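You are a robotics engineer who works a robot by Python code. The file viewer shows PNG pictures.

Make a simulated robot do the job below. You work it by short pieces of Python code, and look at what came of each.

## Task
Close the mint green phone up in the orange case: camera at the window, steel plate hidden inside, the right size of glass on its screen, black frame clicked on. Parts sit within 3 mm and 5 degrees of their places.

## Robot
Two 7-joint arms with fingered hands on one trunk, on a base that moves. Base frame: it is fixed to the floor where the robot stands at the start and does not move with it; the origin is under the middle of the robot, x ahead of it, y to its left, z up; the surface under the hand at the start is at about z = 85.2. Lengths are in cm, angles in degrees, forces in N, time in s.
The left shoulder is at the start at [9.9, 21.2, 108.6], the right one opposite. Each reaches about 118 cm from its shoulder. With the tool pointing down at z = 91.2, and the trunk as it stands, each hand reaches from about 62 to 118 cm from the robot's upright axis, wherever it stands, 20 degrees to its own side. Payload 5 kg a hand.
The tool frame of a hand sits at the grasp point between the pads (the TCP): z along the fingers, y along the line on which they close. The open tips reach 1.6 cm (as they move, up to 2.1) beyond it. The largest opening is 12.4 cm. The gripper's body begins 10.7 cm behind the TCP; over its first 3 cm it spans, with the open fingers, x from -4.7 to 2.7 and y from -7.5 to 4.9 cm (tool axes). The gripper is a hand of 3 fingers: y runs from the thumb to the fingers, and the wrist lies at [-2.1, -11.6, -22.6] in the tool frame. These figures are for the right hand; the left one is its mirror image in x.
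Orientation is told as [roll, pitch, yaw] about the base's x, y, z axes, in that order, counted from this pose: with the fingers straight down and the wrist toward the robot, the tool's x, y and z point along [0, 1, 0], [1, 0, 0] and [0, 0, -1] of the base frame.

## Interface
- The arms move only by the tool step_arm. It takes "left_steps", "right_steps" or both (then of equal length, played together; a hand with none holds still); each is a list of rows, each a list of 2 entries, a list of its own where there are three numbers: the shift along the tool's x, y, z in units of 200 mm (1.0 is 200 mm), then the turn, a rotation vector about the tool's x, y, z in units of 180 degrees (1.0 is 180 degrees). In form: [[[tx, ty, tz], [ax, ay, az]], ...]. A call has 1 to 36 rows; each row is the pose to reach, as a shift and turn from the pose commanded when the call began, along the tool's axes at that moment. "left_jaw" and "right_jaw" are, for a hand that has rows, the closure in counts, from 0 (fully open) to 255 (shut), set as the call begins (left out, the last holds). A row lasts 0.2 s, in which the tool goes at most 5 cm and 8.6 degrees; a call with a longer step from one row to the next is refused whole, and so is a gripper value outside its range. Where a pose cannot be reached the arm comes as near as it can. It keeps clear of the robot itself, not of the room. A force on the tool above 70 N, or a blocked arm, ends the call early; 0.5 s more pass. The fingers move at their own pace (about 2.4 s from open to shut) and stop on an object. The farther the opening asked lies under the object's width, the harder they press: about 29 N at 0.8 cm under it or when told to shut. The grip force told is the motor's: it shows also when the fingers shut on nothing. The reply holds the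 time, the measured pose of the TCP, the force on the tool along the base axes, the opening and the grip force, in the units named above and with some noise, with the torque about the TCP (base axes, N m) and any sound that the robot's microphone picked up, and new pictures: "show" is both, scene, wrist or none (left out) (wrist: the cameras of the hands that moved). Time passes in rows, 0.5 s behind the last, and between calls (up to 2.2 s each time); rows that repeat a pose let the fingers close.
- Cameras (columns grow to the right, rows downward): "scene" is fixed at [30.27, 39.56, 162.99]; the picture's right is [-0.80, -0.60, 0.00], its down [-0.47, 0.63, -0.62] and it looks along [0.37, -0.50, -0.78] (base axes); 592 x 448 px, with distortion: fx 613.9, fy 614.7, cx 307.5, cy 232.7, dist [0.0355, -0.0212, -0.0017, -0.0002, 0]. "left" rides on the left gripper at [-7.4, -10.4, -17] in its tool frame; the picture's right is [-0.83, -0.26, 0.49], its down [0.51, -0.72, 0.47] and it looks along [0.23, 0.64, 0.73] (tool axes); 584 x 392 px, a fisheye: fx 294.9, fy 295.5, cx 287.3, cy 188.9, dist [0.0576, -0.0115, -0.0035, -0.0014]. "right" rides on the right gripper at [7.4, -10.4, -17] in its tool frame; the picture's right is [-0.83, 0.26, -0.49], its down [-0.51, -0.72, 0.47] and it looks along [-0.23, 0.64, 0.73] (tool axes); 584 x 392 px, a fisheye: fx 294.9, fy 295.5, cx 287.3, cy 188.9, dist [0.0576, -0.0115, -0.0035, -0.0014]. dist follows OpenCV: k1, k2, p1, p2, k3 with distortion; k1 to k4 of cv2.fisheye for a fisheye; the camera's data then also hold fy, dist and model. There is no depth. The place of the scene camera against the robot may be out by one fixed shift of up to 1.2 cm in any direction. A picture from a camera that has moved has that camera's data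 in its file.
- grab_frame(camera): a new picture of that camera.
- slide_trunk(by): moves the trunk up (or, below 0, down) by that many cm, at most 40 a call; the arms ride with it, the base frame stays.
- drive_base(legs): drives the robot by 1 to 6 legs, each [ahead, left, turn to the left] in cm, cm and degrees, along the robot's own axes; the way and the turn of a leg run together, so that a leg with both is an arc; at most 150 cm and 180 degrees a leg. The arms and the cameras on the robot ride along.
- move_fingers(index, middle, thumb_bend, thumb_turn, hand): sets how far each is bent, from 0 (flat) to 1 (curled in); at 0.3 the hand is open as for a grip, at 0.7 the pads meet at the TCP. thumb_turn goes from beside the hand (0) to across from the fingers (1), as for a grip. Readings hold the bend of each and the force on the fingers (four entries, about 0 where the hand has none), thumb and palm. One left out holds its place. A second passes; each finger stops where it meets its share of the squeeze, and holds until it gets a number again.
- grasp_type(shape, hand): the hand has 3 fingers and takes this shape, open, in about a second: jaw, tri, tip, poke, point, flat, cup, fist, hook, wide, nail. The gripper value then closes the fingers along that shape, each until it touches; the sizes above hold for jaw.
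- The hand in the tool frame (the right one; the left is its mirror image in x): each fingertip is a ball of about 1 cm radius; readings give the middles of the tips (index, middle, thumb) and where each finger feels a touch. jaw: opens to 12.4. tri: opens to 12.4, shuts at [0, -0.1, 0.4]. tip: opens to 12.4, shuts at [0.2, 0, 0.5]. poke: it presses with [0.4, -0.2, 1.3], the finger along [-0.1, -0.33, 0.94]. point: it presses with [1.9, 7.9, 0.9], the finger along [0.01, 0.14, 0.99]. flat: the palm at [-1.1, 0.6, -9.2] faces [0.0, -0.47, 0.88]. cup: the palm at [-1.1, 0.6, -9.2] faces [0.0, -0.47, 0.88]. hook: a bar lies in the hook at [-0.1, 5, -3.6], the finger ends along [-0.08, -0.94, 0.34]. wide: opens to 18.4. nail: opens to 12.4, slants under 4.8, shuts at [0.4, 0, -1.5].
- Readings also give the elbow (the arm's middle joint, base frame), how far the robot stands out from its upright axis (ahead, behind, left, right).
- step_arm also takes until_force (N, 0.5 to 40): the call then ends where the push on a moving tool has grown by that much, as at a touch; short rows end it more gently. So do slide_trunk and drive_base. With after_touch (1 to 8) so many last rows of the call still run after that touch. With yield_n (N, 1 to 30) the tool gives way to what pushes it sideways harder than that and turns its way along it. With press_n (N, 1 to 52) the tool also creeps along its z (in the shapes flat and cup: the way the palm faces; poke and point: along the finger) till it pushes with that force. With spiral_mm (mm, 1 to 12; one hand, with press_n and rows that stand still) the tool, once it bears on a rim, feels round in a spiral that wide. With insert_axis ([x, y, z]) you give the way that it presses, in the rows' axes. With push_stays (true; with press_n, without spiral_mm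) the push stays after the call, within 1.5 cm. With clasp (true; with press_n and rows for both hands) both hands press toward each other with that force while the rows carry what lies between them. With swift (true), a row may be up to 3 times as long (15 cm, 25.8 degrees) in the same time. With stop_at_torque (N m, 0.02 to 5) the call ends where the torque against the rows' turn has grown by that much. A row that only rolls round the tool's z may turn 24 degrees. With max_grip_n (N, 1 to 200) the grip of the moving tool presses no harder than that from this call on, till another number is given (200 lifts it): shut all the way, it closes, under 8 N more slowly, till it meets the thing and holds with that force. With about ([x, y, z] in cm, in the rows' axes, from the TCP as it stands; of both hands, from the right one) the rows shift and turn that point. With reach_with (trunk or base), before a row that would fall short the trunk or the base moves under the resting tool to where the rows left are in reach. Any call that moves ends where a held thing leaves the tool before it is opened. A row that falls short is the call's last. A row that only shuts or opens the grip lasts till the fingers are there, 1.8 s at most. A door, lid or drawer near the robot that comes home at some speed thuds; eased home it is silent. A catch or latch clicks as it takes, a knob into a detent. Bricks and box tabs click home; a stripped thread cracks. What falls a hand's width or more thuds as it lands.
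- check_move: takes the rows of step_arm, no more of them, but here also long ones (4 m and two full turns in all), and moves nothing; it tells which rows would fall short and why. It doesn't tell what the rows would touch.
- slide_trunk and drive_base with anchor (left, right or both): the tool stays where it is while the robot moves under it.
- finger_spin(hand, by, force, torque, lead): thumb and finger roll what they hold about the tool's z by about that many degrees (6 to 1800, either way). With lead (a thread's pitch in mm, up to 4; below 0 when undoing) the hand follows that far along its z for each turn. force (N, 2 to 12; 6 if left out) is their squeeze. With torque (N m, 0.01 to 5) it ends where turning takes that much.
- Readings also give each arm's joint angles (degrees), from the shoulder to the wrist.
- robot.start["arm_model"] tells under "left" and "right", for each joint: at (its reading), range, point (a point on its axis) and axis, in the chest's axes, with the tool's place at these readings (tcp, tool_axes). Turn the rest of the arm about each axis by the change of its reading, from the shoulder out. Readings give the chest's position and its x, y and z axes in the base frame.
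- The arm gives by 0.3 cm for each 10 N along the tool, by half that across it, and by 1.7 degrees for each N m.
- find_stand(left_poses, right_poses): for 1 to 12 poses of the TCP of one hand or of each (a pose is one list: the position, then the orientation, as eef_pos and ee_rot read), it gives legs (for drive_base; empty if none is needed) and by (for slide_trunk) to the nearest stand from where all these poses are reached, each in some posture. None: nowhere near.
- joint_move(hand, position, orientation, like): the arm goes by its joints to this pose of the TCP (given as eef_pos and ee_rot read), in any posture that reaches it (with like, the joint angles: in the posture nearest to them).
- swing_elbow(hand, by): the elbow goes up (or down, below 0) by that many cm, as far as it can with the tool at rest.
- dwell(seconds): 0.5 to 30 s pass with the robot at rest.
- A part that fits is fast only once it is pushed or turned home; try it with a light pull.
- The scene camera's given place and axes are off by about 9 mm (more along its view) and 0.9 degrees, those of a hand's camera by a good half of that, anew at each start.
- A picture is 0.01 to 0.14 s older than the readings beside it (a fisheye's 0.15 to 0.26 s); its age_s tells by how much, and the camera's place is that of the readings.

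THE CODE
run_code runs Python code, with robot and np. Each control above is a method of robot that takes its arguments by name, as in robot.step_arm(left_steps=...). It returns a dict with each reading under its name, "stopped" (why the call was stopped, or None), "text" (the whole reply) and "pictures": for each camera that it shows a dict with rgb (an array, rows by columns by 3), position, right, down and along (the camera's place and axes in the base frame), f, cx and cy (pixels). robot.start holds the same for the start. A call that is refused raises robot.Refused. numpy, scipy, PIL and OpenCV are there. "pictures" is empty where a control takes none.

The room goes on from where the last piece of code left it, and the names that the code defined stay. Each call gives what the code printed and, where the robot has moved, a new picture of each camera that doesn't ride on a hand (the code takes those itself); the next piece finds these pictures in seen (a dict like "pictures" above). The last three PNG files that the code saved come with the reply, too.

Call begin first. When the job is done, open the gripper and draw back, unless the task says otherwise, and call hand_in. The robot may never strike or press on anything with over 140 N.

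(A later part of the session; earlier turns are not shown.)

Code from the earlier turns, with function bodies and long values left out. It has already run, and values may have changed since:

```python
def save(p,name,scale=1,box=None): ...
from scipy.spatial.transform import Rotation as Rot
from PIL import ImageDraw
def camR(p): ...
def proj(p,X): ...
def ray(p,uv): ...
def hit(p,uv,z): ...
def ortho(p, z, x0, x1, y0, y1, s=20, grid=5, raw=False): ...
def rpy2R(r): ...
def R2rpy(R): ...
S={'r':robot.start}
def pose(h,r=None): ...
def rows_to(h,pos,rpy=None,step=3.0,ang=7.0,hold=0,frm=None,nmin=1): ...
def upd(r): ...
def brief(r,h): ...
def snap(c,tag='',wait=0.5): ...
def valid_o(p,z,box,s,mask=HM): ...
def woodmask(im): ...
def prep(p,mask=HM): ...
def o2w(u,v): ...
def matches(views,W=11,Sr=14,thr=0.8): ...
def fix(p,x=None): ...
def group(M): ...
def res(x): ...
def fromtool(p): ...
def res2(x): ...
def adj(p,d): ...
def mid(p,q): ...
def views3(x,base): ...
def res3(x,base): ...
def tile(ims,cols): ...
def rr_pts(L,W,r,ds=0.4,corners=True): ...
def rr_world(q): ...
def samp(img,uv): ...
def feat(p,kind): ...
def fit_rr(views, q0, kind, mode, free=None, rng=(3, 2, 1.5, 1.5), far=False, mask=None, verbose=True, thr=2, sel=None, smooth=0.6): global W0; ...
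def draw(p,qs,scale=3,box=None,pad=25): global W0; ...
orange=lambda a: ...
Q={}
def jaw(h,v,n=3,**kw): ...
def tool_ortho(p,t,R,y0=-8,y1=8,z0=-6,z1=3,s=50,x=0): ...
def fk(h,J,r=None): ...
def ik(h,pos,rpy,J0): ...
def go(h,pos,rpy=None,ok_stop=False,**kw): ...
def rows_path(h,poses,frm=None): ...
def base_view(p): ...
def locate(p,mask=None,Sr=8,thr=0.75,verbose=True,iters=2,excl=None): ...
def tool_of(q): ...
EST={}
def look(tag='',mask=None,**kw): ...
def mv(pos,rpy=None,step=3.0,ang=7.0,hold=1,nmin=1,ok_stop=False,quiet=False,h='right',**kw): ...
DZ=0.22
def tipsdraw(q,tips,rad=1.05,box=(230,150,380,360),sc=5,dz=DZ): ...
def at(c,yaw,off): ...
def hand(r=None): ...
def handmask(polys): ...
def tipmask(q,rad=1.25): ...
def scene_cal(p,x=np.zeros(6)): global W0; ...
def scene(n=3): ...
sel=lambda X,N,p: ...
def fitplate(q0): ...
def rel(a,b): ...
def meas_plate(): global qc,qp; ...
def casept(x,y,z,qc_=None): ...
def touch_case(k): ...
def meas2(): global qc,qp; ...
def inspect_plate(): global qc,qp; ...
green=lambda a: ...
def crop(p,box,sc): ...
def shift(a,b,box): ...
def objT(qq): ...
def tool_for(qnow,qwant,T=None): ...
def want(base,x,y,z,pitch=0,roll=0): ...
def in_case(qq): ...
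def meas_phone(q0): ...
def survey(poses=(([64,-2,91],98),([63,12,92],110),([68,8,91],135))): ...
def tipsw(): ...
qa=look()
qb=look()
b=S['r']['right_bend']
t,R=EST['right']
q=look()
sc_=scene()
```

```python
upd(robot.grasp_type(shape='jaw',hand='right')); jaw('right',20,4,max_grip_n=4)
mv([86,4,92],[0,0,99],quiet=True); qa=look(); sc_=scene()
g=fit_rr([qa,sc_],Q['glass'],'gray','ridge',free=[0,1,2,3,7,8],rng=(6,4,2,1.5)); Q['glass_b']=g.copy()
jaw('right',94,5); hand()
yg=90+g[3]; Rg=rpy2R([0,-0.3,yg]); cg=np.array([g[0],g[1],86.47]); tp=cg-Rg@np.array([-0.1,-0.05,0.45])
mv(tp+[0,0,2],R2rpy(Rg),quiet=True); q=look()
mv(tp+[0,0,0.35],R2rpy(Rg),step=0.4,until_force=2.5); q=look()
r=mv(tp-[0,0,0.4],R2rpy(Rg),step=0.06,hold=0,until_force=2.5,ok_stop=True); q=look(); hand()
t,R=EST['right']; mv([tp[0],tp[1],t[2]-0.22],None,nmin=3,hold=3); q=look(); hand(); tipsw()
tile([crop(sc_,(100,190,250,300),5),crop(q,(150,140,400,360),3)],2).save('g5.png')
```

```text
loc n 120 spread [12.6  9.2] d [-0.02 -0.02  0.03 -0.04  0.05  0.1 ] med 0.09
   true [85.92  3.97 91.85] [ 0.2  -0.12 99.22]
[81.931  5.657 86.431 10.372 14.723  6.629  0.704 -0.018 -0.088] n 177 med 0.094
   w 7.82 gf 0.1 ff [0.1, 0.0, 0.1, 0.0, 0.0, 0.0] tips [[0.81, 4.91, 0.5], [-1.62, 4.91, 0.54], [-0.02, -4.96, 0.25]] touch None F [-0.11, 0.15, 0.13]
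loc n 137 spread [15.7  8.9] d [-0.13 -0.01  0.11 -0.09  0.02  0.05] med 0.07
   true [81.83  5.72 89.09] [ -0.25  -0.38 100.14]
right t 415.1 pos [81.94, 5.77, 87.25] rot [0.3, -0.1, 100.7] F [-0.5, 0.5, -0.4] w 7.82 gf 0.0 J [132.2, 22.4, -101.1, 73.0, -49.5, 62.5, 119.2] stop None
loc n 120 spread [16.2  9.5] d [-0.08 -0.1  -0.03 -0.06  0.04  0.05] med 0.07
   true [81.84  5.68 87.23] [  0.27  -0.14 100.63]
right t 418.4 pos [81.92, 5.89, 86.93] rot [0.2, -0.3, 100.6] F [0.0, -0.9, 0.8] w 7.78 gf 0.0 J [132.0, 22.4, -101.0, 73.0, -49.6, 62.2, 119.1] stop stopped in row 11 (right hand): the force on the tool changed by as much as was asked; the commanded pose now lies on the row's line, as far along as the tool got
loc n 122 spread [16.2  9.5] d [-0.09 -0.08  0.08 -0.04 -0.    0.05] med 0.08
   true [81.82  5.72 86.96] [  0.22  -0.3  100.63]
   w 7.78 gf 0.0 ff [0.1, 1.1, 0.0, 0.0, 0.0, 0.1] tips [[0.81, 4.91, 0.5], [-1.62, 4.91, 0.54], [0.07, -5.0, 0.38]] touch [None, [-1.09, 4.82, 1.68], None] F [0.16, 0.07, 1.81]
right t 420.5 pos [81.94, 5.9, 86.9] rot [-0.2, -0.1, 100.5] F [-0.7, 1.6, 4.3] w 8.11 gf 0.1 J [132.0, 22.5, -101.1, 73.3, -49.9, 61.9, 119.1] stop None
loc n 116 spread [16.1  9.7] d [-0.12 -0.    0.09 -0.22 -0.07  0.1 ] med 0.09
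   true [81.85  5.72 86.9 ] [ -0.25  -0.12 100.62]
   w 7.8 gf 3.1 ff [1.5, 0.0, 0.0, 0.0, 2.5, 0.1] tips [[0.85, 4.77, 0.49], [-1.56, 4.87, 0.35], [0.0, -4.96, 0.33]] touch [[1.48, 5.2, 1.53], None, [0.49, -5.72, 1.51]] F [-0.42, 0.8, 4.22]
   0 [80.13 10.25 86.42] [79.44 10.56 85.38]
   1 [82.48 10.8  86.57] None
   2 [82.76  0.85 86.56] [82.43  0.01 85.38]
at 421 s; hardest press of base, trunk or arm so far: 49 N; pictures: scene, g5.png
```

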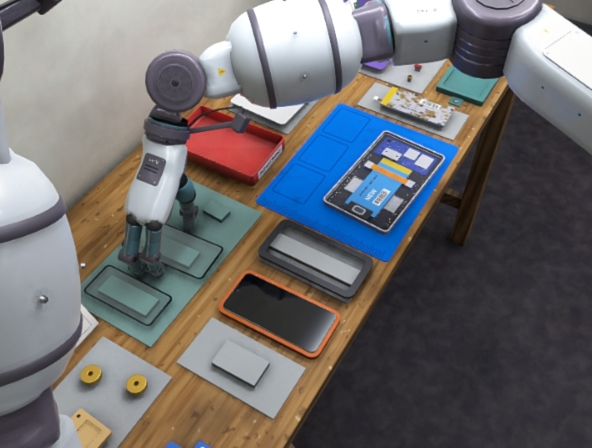

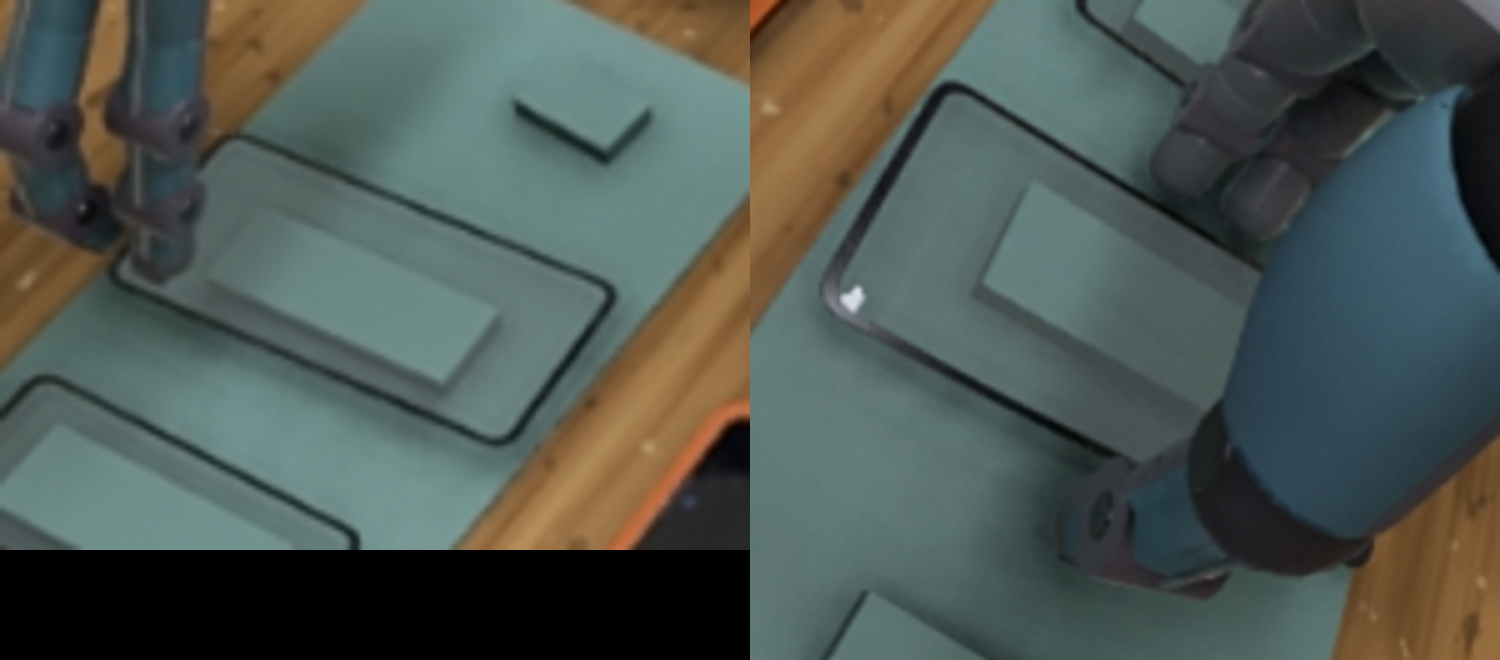

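```python
r=jaw('right',126,10,max_grip_n=4); hand(); q=look(); hand(); tipsw(); q['mask']=tipmask(q); sc_=scene()
g=fit_rr([q,sc_],Q['glass_b'],'gray','ridge',free=[0,1,2,3,7,8],rng=(3,2,1.5))
tile([draw(sc_,[g],5),draw(q,[g],3)],2).save('g6.png')
```

```text
w 6.52 gf 4.1 ff [2.7, 1.3, 0.0, 0.0, 4.5, 0.1] tips [[0.79, 4.12, 0.48], [-1.64, 4.16, 0.52], [-0.07, -4.5, 0.39]] touch [[1.16, 3.89, 1.2], [-1.63, 3.29, 0.59], [0.31, -4.35, 1.05]] F [-0.13, -0.18, 4.42]
loc n 121 spread [16.1  9.5] d [-0.08 -0.06  0.05 -0.05  0.04  0.11] med 0.08
   true [81.86  5.68 86.93] [ -0.18  -0.33 100.63]
   w 6.52 gf 4.2 ff [2.7, 1.3, 0.0, 0.0, 4.5, 0.0] tips [[0.79, 4.12, 0.48], [-1.64, 4.16, 0.52], [-0.07, -4.5, 0.39]] touch [[1.14, 3.95, 1.19], [-1.64, 3.32, 0.58], [0.33, -4.36, 1.08]] F [-0.15, 0.01, 4.57]
   0 [80.33  9.59 86.47] [80.02  9.36 85.76]
   1 [82.71 10.07 86.44] [82.86  9.25 86.38]
   2 [82.76  1.27 86.52] [82.35  1.34 85.83]
[81.939  5.521 86.45  10.153 14.723  6.629  0.704 -0.17  -0.076] n 122 med 0.126
at 424 s; hardest press of base, trunk or arm so far: 49 N; pictures: scene, g6.png
```

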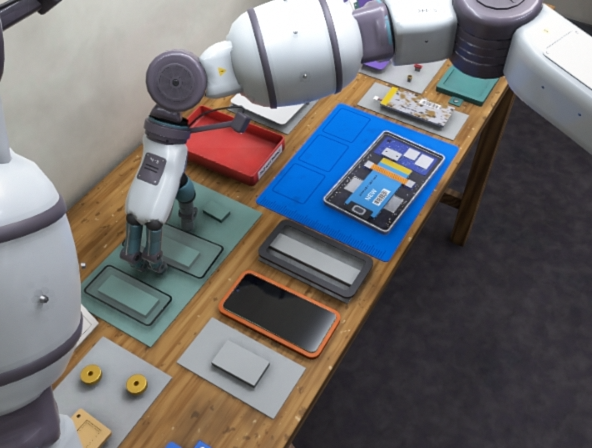

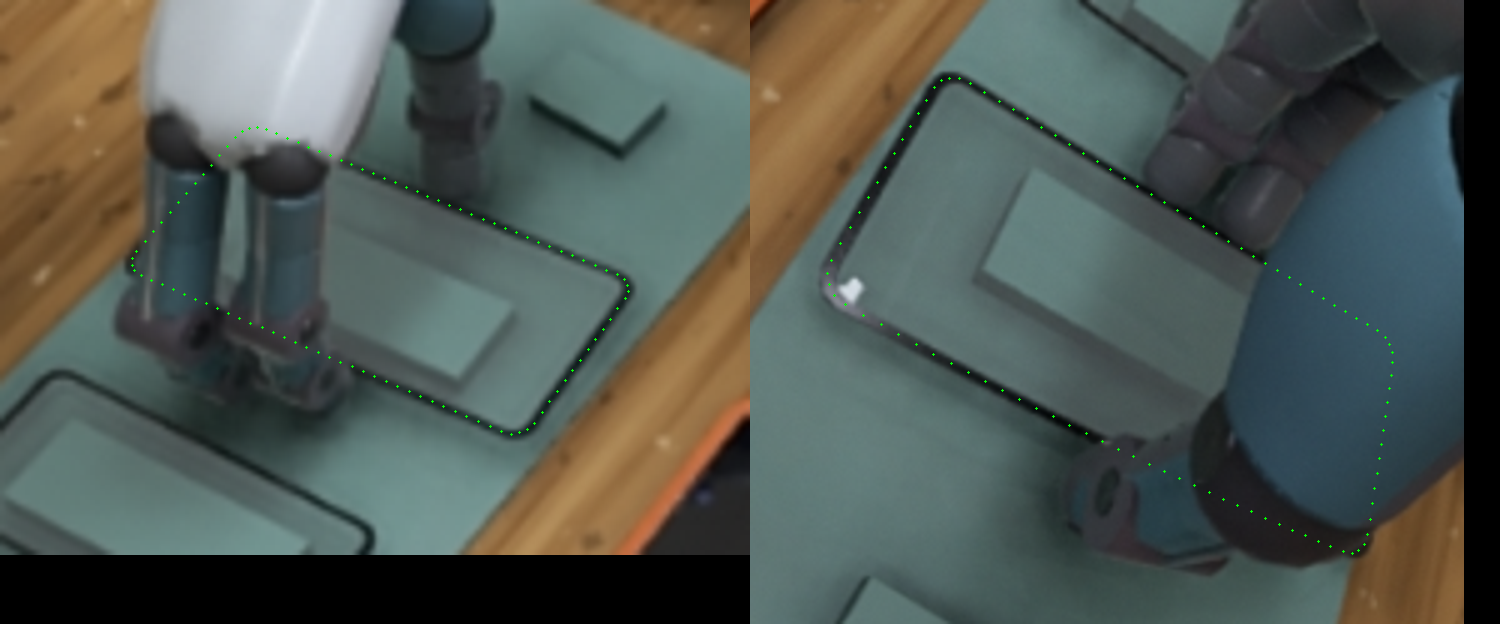

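```python
t,R=EST['right']; mv(t+[0,0,0.6],None,step=0.2,hold=1); hand()
for k in range(3):
    q=look(verbose=False); hand(); q['mask']=tipmask(q); sc_=scene()
    g=fit_rr([q,sc_],g+[0,0,0.4*(k==0),0,0,0,0,0,0],'gray','ridge',free=[0,1,2,3,7,8],rng=(3,2,1.5))
    if S['r']['right_gripper_force']<1.5: break
    upd(robot.dwell(seconds=1))
tile([draw(sc_,[g],5),draw(q,[g],3)],2).save('g7.png')
```

```text
right t 424.9 pos [82.1, 5.85, 87.27] rot [-0.2, -0.3, 100.6] F [-0.2, -0.4, -0.6] w 5.71 gf 1.3 J [132.1, 22.6, -100.8, 73.1, -49.6, 62.1, 119.0] stop None
   w 5.71 gf 1.3 ff [0.1, 0.0, 0.0, 0.1, 0.2, 0.1] tips [[0.79, 3.69, 0.49], [-1.53, 3.86, 0.51], [0.07, -4.04, 0.38]] touch None F [-0.2, -0.4, -0.6]
   true [81.96  5.68 87.29] [ -0.16  -0.4  100.64]
   w 6.16 gf 0.2 ff [0.0, 0.0, 0.0, 0.1, 0.1, 0.0] tips [[0.81, 4.12, 0.51], [-1.56, 4.13, 0.52], [-0.02, -4.17, 0.37]] touch None F [0.03, -0.04, -0.13]
[81.822  5.485 86.536 10.955 14.723  6.629  0.704 -2.542 -0.061] n 87 med 0.221
at 425 s; hardest press of base, trunk or arm so far: 49 N; pictures: scene, g7.png
```

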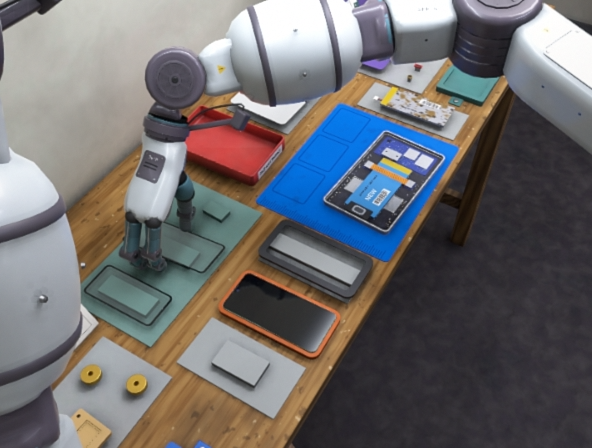

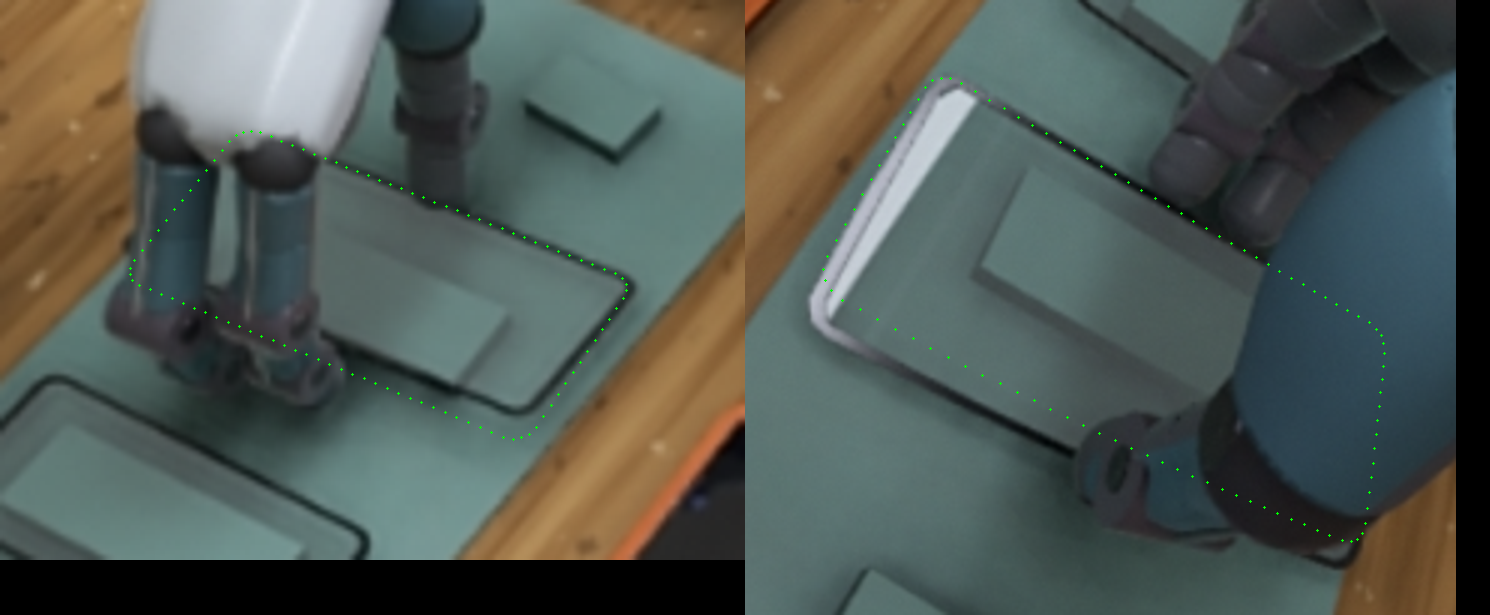

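```python
t,R=EST['right']; mv(t+[0,0,1.0],None,step=0.12,hold=1,quiet=True); hand()
t,R=EST['right']; mv(t+[0,0,4],None,step=1,quiet=True); jaw('right',0,5)
mv([86,4,93],[0,0,99],quiet=True); qa=look(); sc_=scene()
g=fit_rr([qa,sc_],Q['glass_b'],'gray','ridge',free=[0,1,2,3,7,8],rng=(8,6,4,2,1.5)); Q['glass_b']=g.copy()
tile([draw(sc_,[g],5),draw(qa,[g],3)],2).save('g8.png')
for y1 in (10,190):
    J=np.array(S['r']['right_joint angles'],float)
    for y in np.linspace(99,y1,4): J,e,el=ik('right',np.array([82,5,88]),[0,0,y],J.astype(float))
    print(y1,J,e,el); print(ik('right',np.array([61.4,4.8,88]),[0,0,y1-3],J.astype(float)))
```

```text
Traceback (most recent call last):
  File "code73", line 2, in <module>
    t,R=EST['right']; mv(t+[0,0,1.0],None,step=0.12,hold=1,quiet=True); hand()
                      ~~^^^^^^^^^^^^^^^^^^^^^^^^^^^^^^^^^^^^^^^^^^^^^^
  File "code26", line 24, in mv
    if not ok_stop: raise RuntimeError(r['stopped'])
                    ^^^^^^^^^^^^^^^^^^^^^^^^^^^^^^^^
RuntimeError: stopped in row 1 (right hand): the held thing left the tool; the commanded pose is now the measured one
at 426 s; hardest press of base, trunk or arm so far: 49 N; pictures: scene
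```

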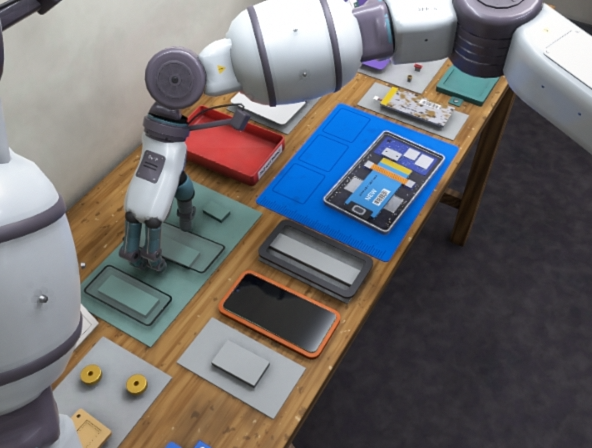

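```python
q=look()
t,R=EST['right']; mv(t+[0,0,1.0],None,step=0.12,hold=1,quiet=True); hand()
t,R=EST['right']; mv(t+[0,0,4],None,step=1,quiet=True); jaw('right',0,5)
mv([86,4,93],[0,0,99],quiet=True); qa=look(); sc_=scene()
g=fit_rr([qa,sc_],Q['glass_b'],'gray','ridge',free=[0,1,2,3,7,8],rng=(8,6,4,2,1.5)); Q['glass_b']=g.copy()
tile([draw(sc_,[g],5),draw(qa,[g],3)],2).save('g8.png')
for y1 in (10,190):
    J=np.array(S['r']['right_joint angles'],float)
    for y in np.linspace(99,y1,4): J,e,el=ik('right',np.array([82,5,88]),[0,0,y],J.astype(float))
    print(y1,J,e,el); print(ik('right',np.array([61.4,4.8,88]),[0,0,y1-3],J.astype(float)))
```

```text
loc n 123 spread [16.   9.5] d [-0.1  -0.08  0.05 -0.    0.04  0.08] med 0.08
   true [81.96  5.68 87.29] [ -0.17  -0.41 100.64]
   w 6.23 gf 0.0 ff [0.0, 0.0, 0.0, 0.0, 0.1, 0.0] tips [[0.81, 4.12, 0.51], [-1.56, 4.13, 0.52], [-0.02, -4.17, 0.37]] touch None F [-0.5, 0.0, 0.0]
loc n 116 spread [11.2  8.8] d [-0.16 -0.01 -0.02 -0.02  0.02  0.01] med 0.07
   true [85.93  3.9  92.98] [-0.02  0.12 99.09]
[82.134  5.066 86.416 11.116 14.723  6.629  0.704  0.052 -0.053] n 183 med 0.099
10 [ 155.   14. -147.   77.  -21.   19.  172.] 17.19 [ 52. -31. 130.]
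(array([ 170.,   15., -133.,  129.,   65.,  -50.,  115.]), np.float64(0.0), array([ 45., -31., 141.]))
190 [ 133.   -2. -110.   41.  -51.  115.   33.] 0.0 [ 57. -16. 115.]
(array([ 140.,   16., -108.,   91.,  -43.,   94.,   61.]), np.float64(0.0), array([ 55., -31., 120.]))
at 439 s; hardest press of base, trunk or arm so far: 49 N; pictures: scene, g8.png
```

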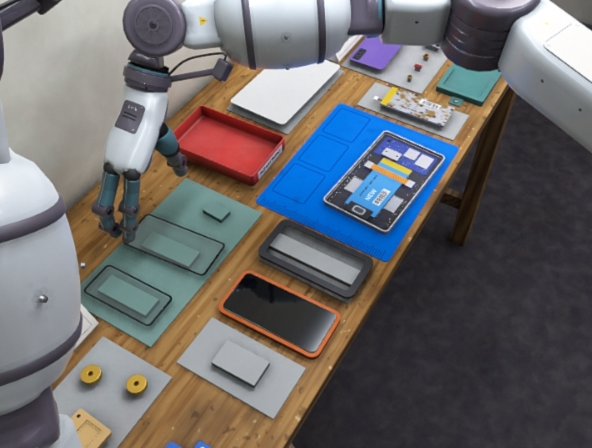

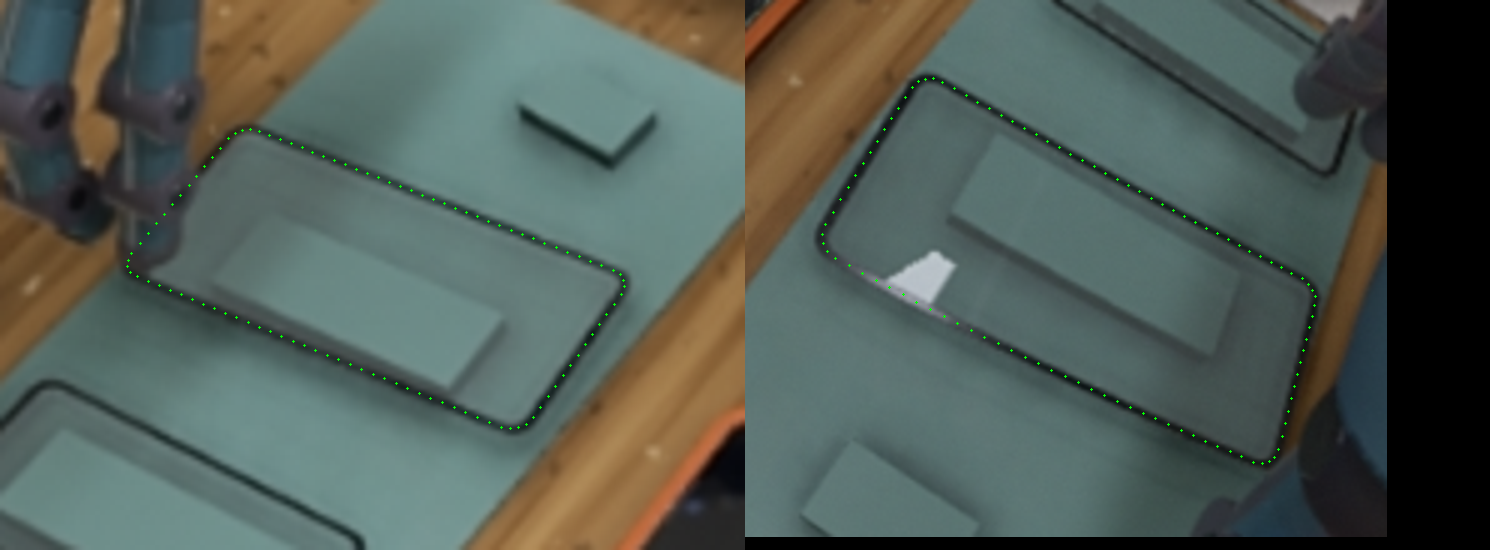

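```python
mv([70,-8,97],[0,0,120],quiet=True)
mv([68,-10,97],[0,0,210],ang=8,quiet=True)
mv([68,-10,97],[0,0,290],ang=8,quiet=True)
mv([70,-5,97],[0,0,371],ang=8); print(S['r']['right_elbow'],S['r']['stands out'])
upd(robot.grasp_type(shape='wide',hand='right')); upd(robot.dwell(seconds=1)); hand()
ims=[]
for v in (20,35,50,65):
    jaw('right',v,5); print(v); hand()
jaw('right',35,5); q=look(); save(q,'w0.png',2)
```

```text
right t 450.9 pos [70.07, -4.82, 97.01] rot [0.0, 0.0, 11.0] F [0.4, -0.5, 0.5] w 11.55 gf 0.0 J [149.4, 41.9, -104.2, 120.6, -109.4, 69.3, -106.8] stop None
[44.78, -50.79, 124.04] [93.8, 29.6, 53.8, 59.0]
   w 18.41 gf 0.1 ff [0.1, 0.1, 0.0, 0.0, 0.0, 0.0] tips [[0.92, 10.06, -1.96], [-1.64, 10.13, -1.82], [0.01, -10.33, -2.0]] touch None F [-0.21, -0.05, -0.19]
20
   w 17.0 gf 0.1 ff [0.1, 0.0, 0.0, 0.0, 0.1, 0.0] tips [[0.93, 9.43, -1.21], [-1.61, 9.44, -1.11], [0.02, -9.68, -1.24]] touch None F [0.05, -0.01, -0.08]
35
   w 15.81 gf 0.2 ff [0.0, 0.0, 0.0, 0.0, 0.0, 0.0] tips [[0.9, 8.82, -0.87], [-1.56, 8.86, -0.73], [0.07, -8.85, -0.79]] touch None F [0.13, 0.07, -0.01]
50
   w 14.77 gf 0.0 ff [0.2, 0.1, 0.0, 0.2, 0.1, 0.1] tips [[0.77, 8.3, -0.31], [-1.54, 8.38, -0.32], [0.24, -8.51, -0.55]] touch None F [-0.11, 0.05, -0.03]
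65
   w 13.58 gf 0.2 ff [0.0, 0.1, 0.0, 0.0, 0.1, 0.1] tips [[0.8, 7.86, 0.06], [-1.47, 7.93, 0.05], [0.01, -7.97, -0.13]] touch None F [0.1, 0.23, -0.06]
loc n 126 spread [8.5 7. ] d [-0.05 -0.    0.04 -0.02 -0.02 -0.02] med 0.08
   true [70.08 -4.77 97.05] [ 0.08 -0.05 10.81]
at 463 s; hardest press of base, trunk or arm so far: 49 N; pictures: scene, w0.png
```

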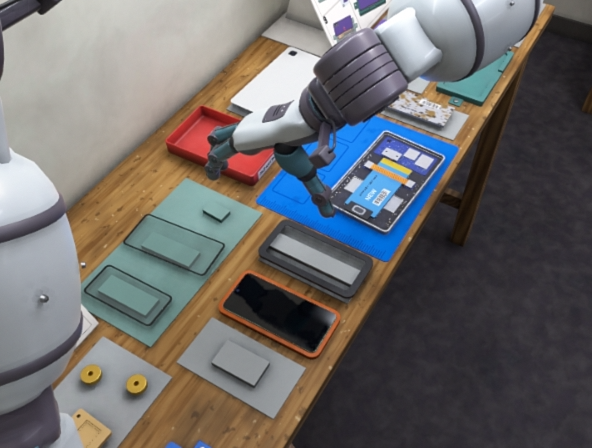

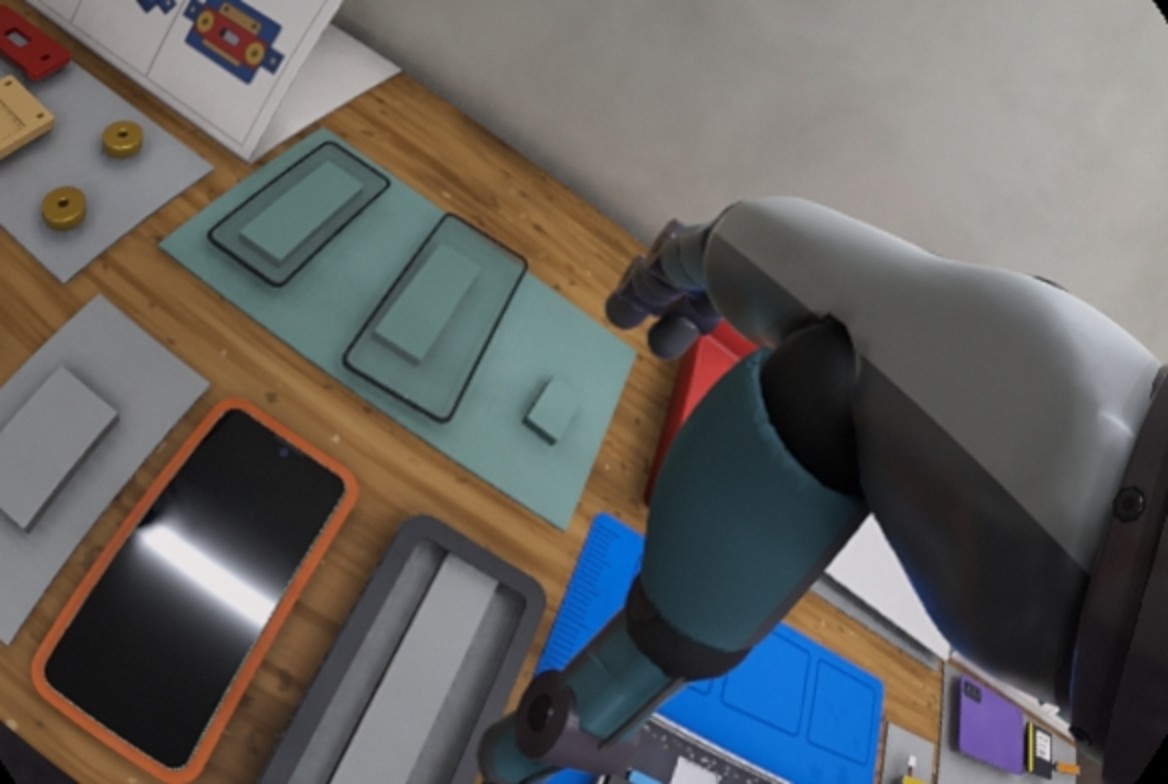

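```python
Rv=rpy2R([0,0,11])@Rot.from_euler('y',40,degrees=True).as_matrix(); print(Rv.round(2))
mv([64,-2,110],[0,0,11],quiet=True)
mv([62,2,114],R2rpy(Rv)); print(S['r']['right_elbow'],S['r']['stands out'])
ims=[]
for sh,v in (('wide',51),('jaw',110)):
    if sh!=S['r']['right_shape']: upd(robot.grasp_type(shape=sh,hand='right'))
    jaw('right',v,6); hand(); s_=scene(5); t,R=pose('right')
    im=tool_ortho(s_,t+[0,0,DZ],R,y0=-12,y1=12,z0=-7,z1=3,s=60); d=ImageDraw.Draw(im)
    for t_ in S['r']['right_fingertips']:
        u,v_=(t_[1]+12)*60,(t_[2]+7)*60; d.ellipse([u-3,v_-3,u+3,v_+3],fill=(0,255,0))
    ims.append(im)
print(R.T@(s_['position']-t)); tile(ims,1).save('w1.png')
```

```text
[[-0.15  0.98 -0.12]
 [ 0.75  0.19  0.63]
 [ 0.64  0.   -0.77]]
right t 466.4 pos [62.03, 2.02, 114.12] rot [40.1, 0.1, 10.8] F [-0.7, -0.7, -0.3] w 15.83 gf 0.1 J [140.4, 52.1, -78.7, 125.3, -92.8, 55.8, -95.5] stop None
[40.3, -57.03, 118.71] [93.7, 29.6, 53.9, 64.9]
   w 14.79 gf 0.0 ff [0.0, 0.1, 0.0, 0.0, 0.0, 0.0] tips [[0.82, 8.34, -0.28], [-1.59, 8.33, -0.25], [-0.03, -8.38, -0.54]] touch None F [0.13, 0.19, -0.02]
   w 7.1 gf 0.1 ff [0.0, 0.1, 0.0, 0.1, 0.0, 0.0] tips [[0.83, 4.46, 0.52], [-1.49, 4.53, 0.47], [-0.03, -4.6, 0.44]] touch None F [0.2, -0.04, 0.04]
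[ 64.23455645 -24.69945489  -9.4694524 ]
at 472 s; hardest press of base, trunk or arm so far: 49 N; pictures: scene, w1.png
```

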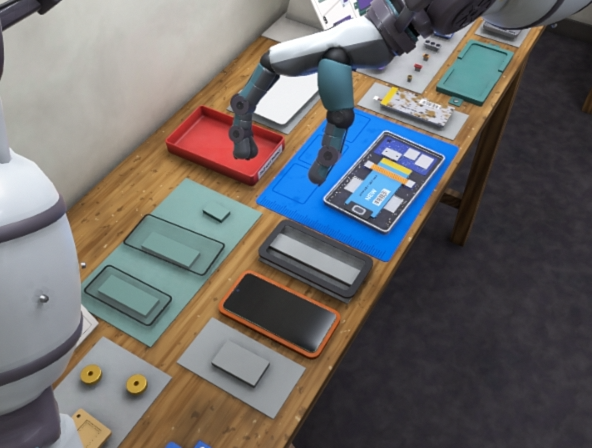

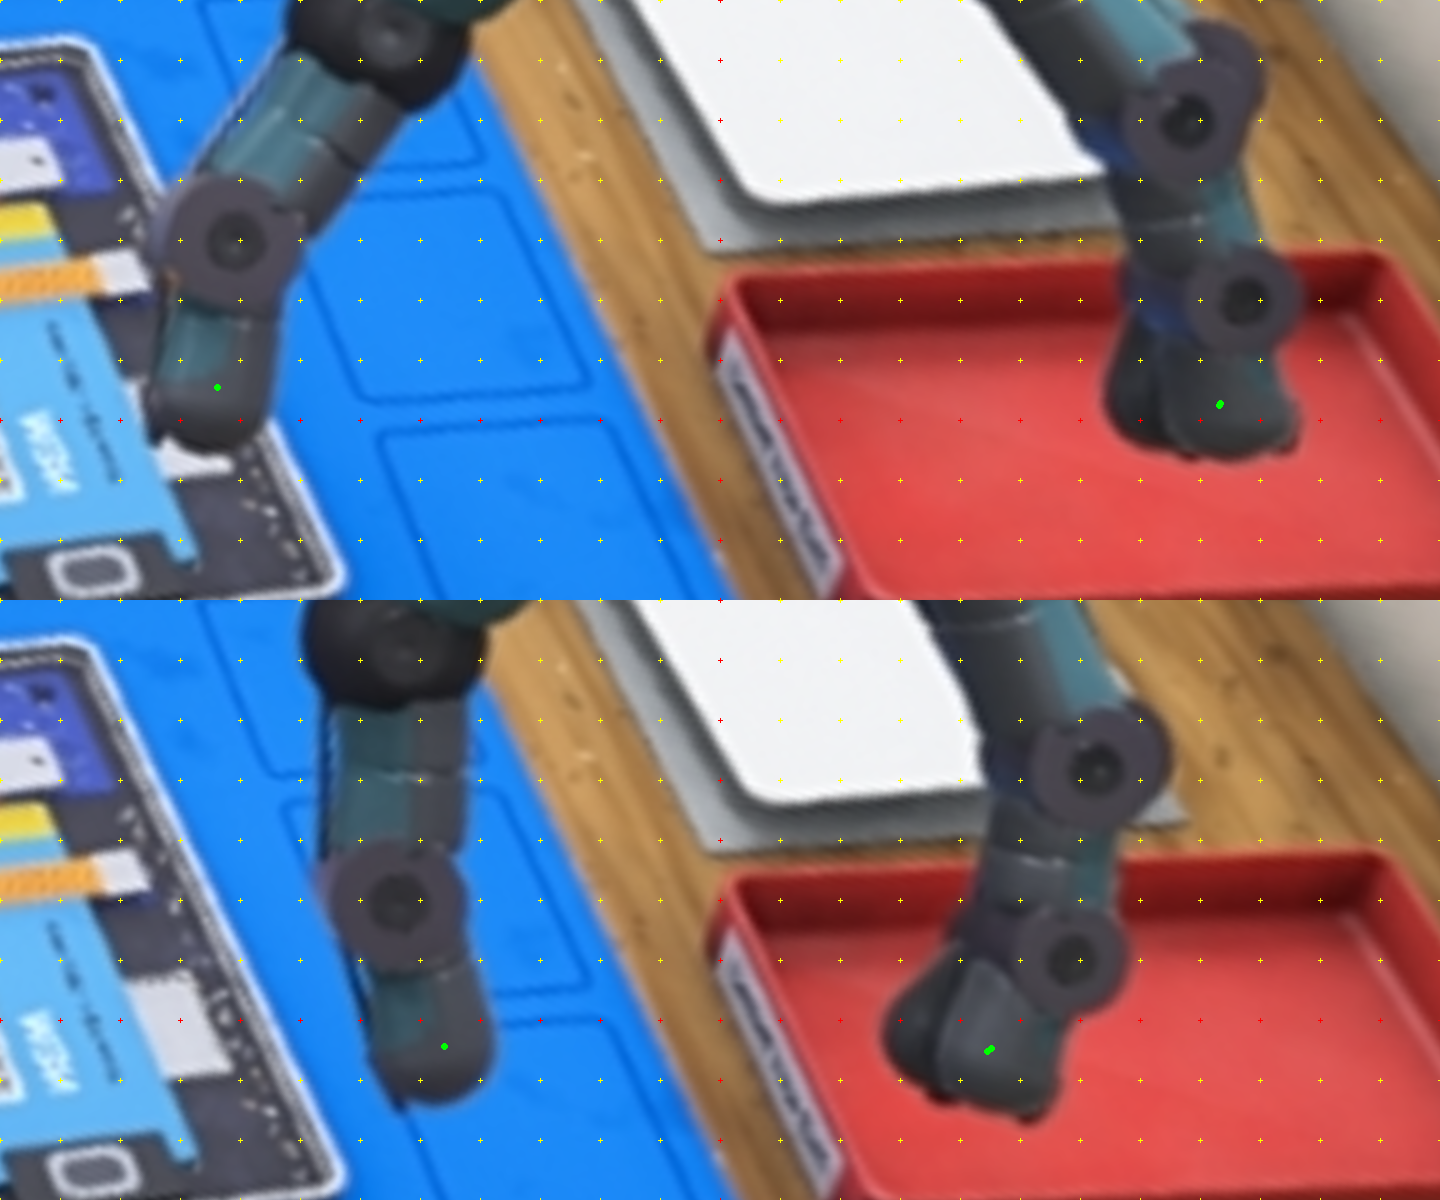

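```python
EST['right']=None
mv([64,-2,110],[0,0,11],quiet=True)
upd(robot.grasp_type(shape='wide',hand='right')); jaw('right',38,5,max_grip_n=5); hand()
g=Q['glass_b']; Rg=rpy2R([0,0,g[3]])@Rot.from_euler('x',1.0,degrees=True).as_matrix(); print(R2rpy(Rg))
tp=np.array([g[0],g[1],86.38])-Rg@np.array([-0.15,0.0,-0.4])
for t_ in ([0.82,8.34,-0.28],[-1.59,8.33,-0.25],[-0.03,-8.38,-0.54]): print((tp+Rg@np.array(t_)).round(2))
mv(tp+[0,0,9],R2rpy(Rg)); print(S['r']['right_elbow'],S['r']['stands out']); q=look()
mv(tp+[0,0,2],R2rpy(Rg),step=1.5); q=look(); q['mask']=tipmask(q); sc_=scene()
g=fit_rr([q],Q['glass_b'],'gray','ridge',free=[0,1,3],rng=(3,2,1.5)); tipsw()
tile([draw(sc_,[g],5),crop(q,(150,120,400,392),3)],2).save('w2.png')
```

```text
w 15.66 gf 0.1 ff [0.1, 0.0, 0.0, 0.0, 0.0, 0.0] tips [[0.88, 8.61, -0.58], [-1.47, 8.76, -0.59], [0.01, -8.83, -0.79]] touch None F [0.04, -0.15, 0.0]
[ 0.        1.       11.115809]
[90.13  7.63 86.11]
[90.58  5.26 86.08]
[73.89  3.57 86.67]
right t 479.0 pos [82.01, 5.33, 94.85] rot [-0.3, 0.8, 11.4] F [-1.4, -0.5, -0.1] w 15.66 gf 0.1 J [139.0, 26.2, -97.5, 97.5, -111.0, 69.7, -114.5] stop None
[53.31, -39.3, 119.44] [93.7, 29.6, 54.0, 47.0]
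loc n 93 spread [8.7 7.4] d [-0.02 -0.08 -0.02  0.04 -0.01 -0.01] med 0.09
   true [82.    5.25 94.8 ] [-0.22  0.78 11.42]
right t 481.1 pos [82.12, 5.25, 88.1] rot [0.2, 1.1, 10.9] F [-0.3, 0.4, 0.7] w 15.66 gf 0.1 J [134.5, 26.2, -99.6, 98.1, -116.3, 67.1, -111.3] stop None
loc n 87 spread [9.  9.6] d [ 0.04 -0.03 -0.04  0.02  0.02 -0.01] med 0.14
   true [82.12  5.24 88.05] [ 0.23  1.1  10.9 ]
[82.169  5.07  86.416 11.082 14.723  6.629  0.704  0.052 -0.053] n 56 med 0.102
   0 [90.41  7.73 88.47] None
   1 [91.01  5.45 88.47] None
   2 [73.46  3.58 89.01] None
at 482 s; hardest press of base, trunk or arm so far: 49 N; pictures: scene, w2.png
```

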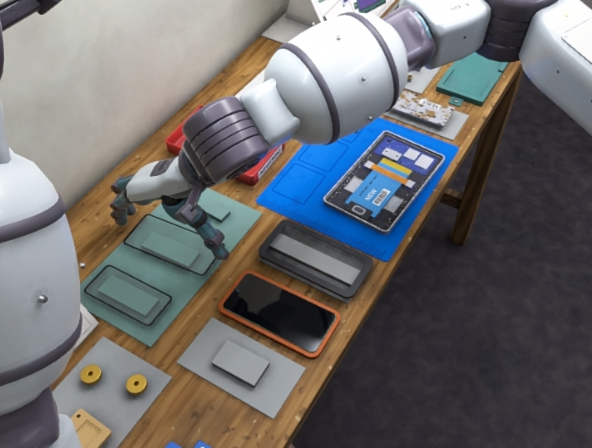

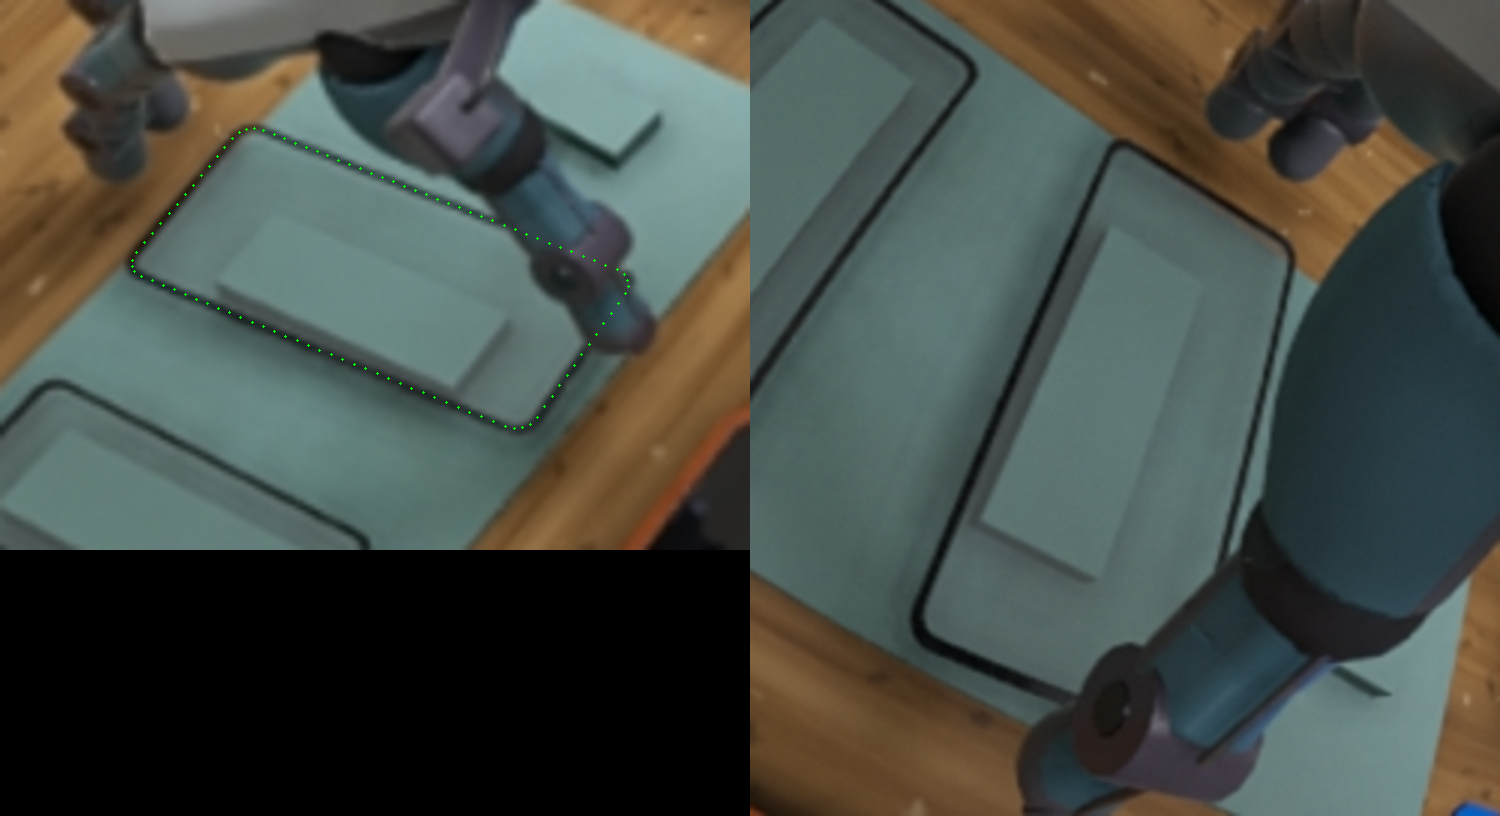

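```python
g=Q['glass_b']; Rg=rpy2R([0,-1.0,g[3]])
tp=np.array([g[0]+0.02,g[1],86.38])-Rg@np.array([-0.15,0.0,-0.4])
for t_ in ([0.82,8.34,-0.28],[-1.59,8.33,-0.25],[-0.03,-8.38,-0.54]): print((tp+Rg@np.array(t_)).round(2))
mv(tp+[0,0,1.5],R2rpy(Rg),step=0.4); q=look()
mv(tp+[0,0,0.1],R2rpy(Rg),step=0.25,until_force=2.5); q=look(); tipsw()
r=mv(tp-[0,0,0.9],R2rpy(Rg),step=0.06,hold=0,until_force=2.5,ok_stop=True); q=look()
t,R=EST['right']; mv(t-[0,0,0.08],None,nmin=2,hold=3); q=look(); hand(); tipsw(); sc_=scene()
tile([draw(sc_,[g],5),crop(q,(150,120,400,392),3)],2).save('w3.png')
```

```text
[90.15  7.63 86.41]
[90.61  5.26 86.38]
[73.91  3.57 86.37]
right t 482.4 pos [82.27, 5.33, 87.51] rot [0.0, -1.0, 11.2] F [-0.5, -0.5, 0.2] w 15.66 gf 0.0 J [134.9, 26.5, -100.9, 99.4, -119.0, 65.6, -109.3] stop None
loc n 88 spread [8.9 9.7] d [-0.07 -0.08 -0.    0.04  0.03  0.02] med 0.14
   true [82.18  5.29 87.47] [ 0.05 -0.94 11.2 ]
right t 484.4 pos [82.27, 5.26, 86.03] rot [0.0, -0.9, 11.2] F [0.5, 0.3, -0.5] w 15.66 gf 0.2 J [133.9, 26.5, -101.4, 99.4, -120.2, 65.1, -108.7] stop None
loc n 90 spread [ 8.5 10.3] d [-0.1  -0.09 -0.04  0.02  0.05 -0.  ] med 0.12
   true [82.19  5.2  85.99] [ 0.06 -0.96 11.23]
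   0 [90.45  7.74 86.71] None
   1 [91.06  5.46 86.72] None
   2 [73.51  3.49 86.63] None
right t 488.6 pos [82.05, 5.24, 85.31] rot [0.0, -0.8, 11.2] F [-0.3, 0.7, 1.0] w 15.66 gf 0.0 J [133.4, 26.6, -101.5, 99.5, -120.7, 65.0, -108.4] stop stopped in row 16 (right hand): the force on the tool changed by as much as was asked; the commanded pose now lies on the row's line, as far along as the tool got
loc n 91 spread [ 8.4 10.8] d [-0.   -0.05  0.03  0.06 -0.02  0.01] med 0.13
   true [82.08  5.16 85.4 ] [ 0.09 -0.87 11.23]
right t 490.2 pos [82.06, 5.3, 85.19] rot [0.1, -1.1, 11.2] F [-0.1, -0.7, 1.9] w 15.78 gf 0.1 J [133.4, 26.5, -101.6, 99.6, -121.0, 64.9, -108.2] stop None
loc n 92 spread [ 8.5 10.8] d [-0.02 -0.06  0.06  0.06 -0.04  0.02] med 0.13
   true [82.07  5.21 85.33] [ 0.05 -1.09 11.24]
   w 15.65 gf 0.1 ff [0.1, 1.0, 0.0, 0.1, 2.1, 0.0] tips [[0.88, 8.61, -0.58], [-1.47, 8.76, -0.59], [0.01, -8.93, -0.77]] touch [None, [-1.2, 9.25, 0.47], [0.04, -8.87, 0.08]] F [-0.43, -0.02, 2.56]
   0 [90.33  7.75 86.08] None
   1 [90.94  5.48 86.09] [91.38  5.84 85.04]
   2 [73.3   3.48 85.93] [73.37  3.53 85.08]
at 491 s; hardest press of base, trunk or arm so far: 49 N; pictures: scene, w3.png
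```

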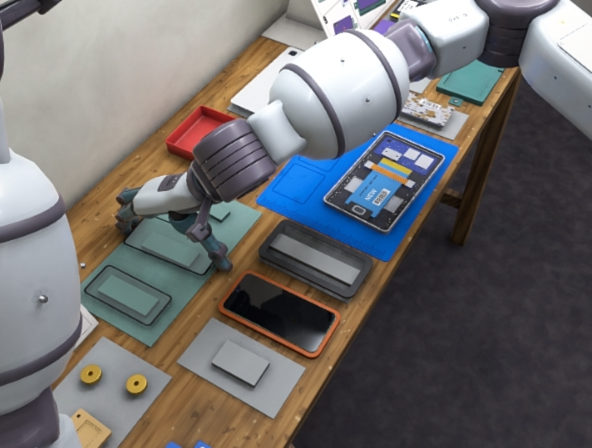

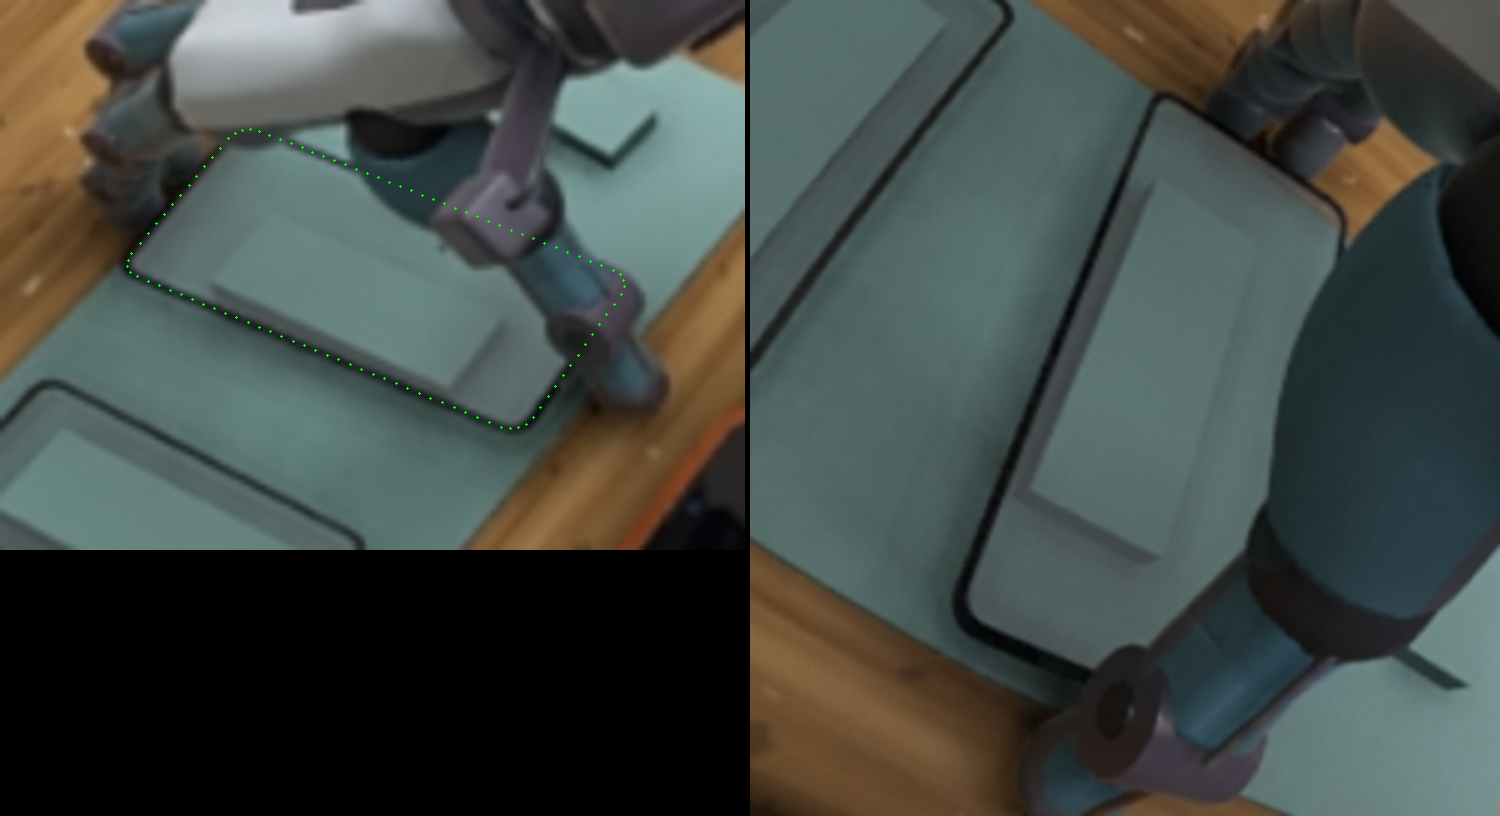

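```python
mv([tp[0],tp[1],85.87],R2rpy(Rg),step=0.15); q=look()
t,R=EST['right']
if abs(t[2]-85.87)>0.06: mv([tp[0],tp[1],85.87],R2rpy(Rg),nmin=2); q=look()
r=jaw('right',60,10,max_grip_n=5); hand(); q=look(); hand(); tipsw(); q['mask']=tipmask(q); sc_=scene()
g=fit_rr([q,sc_],Q['glass_b'],'gray','ridge',free=[0,1,2,3,7,8],rng=(3,2,1.5))
tile([draw(sc_,[g],5),crop(q,(150,120,400,392),3)],2).save('w4.png')
```

```text
right t 491.9 pos [82.21, 5.29, 85.74] rot [0.0, -0.9, 11.2] F [-0.3, 0.6, 0.7] w 15.65 gf 0.2 J [133.6, 26.5, -101.4, 99.4, -120.5, 65.1, -108.6] stop None
loc n 92 spread [ 8.5 10.6] d [-0.11 -0.04  0.02  0.08  0.02  0.05] med 0.13
   true [82.18  5.27 85.73] [ 0.07 -0.95 11.24]
right t 493.2 pos [82.12, 5.1, 85.98] rot [-0.4, -1.1, 10.7] F [-0.7, -0.6, -0.4] w 15.64 gf 0.0 J [133.8, 26.4, -101.4, 99.6, -120.8, 65.7, -108.0] stop None
loc n 87 spread [ 8.6 10. ] d [-0.01  0.02 -0.05  0.06 -0.02  0.02] med 0.1
   true [82.15  5.13 85.94] [-0.36 -1.14 10.76]
   w 14.79 gf 5.0 ff [3.9, 1.8, 0.1, 0.0, 5.6, 0.0] tips [[0.76, 8.34, -0.28], [-1.49, 8.4, -0.24], [-0.01, -8.41, -0.44]] touch [[0.79, 7.49, -0.09], [-1.4, 7.55, -0.13], [-0.05, -7.62, -0.6]] F [0.01, 0.15, 0.93]
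loc n 91 spread [ 8.5 10.5] d [-0.    0.02 -0.05  0.04 -0.   -0.01] med 0.11
   true [82.15  5.12 85.98] [-0.37 -1.22 10.74]
   w 14.79 gf 5.0 ff [3.7, 1.8, 0.0, 0.0, 5.5, 0.1] tips [[0.76, 8.34, -0.28], [-1.49, 8.4, -0.24], [-0.01, -8.41, -0.44]] touch [[0.81, 7.48, -0.09], [-1.43, 7.53, -0.07], [-0.01, -7.61, -0.57]] F [-0.1, 0.15, 1.3]
   0 [90.19  7.43 86.43] [89.34  7.31 86.22]
   1 [90.67  5.23 86.41] [89.81  5.12 86.22]
   2 [73.88  3.55 86.24] [74.66  3.7  86.39]
[82.237  5.088 86.389 11.104 14.723  6.629  0.704 -0.266  0.442] n 138 med 0.099
at 497 s; hardest press of base, trunk or arm so far: 49 N; pictures: scene, w4.png
```

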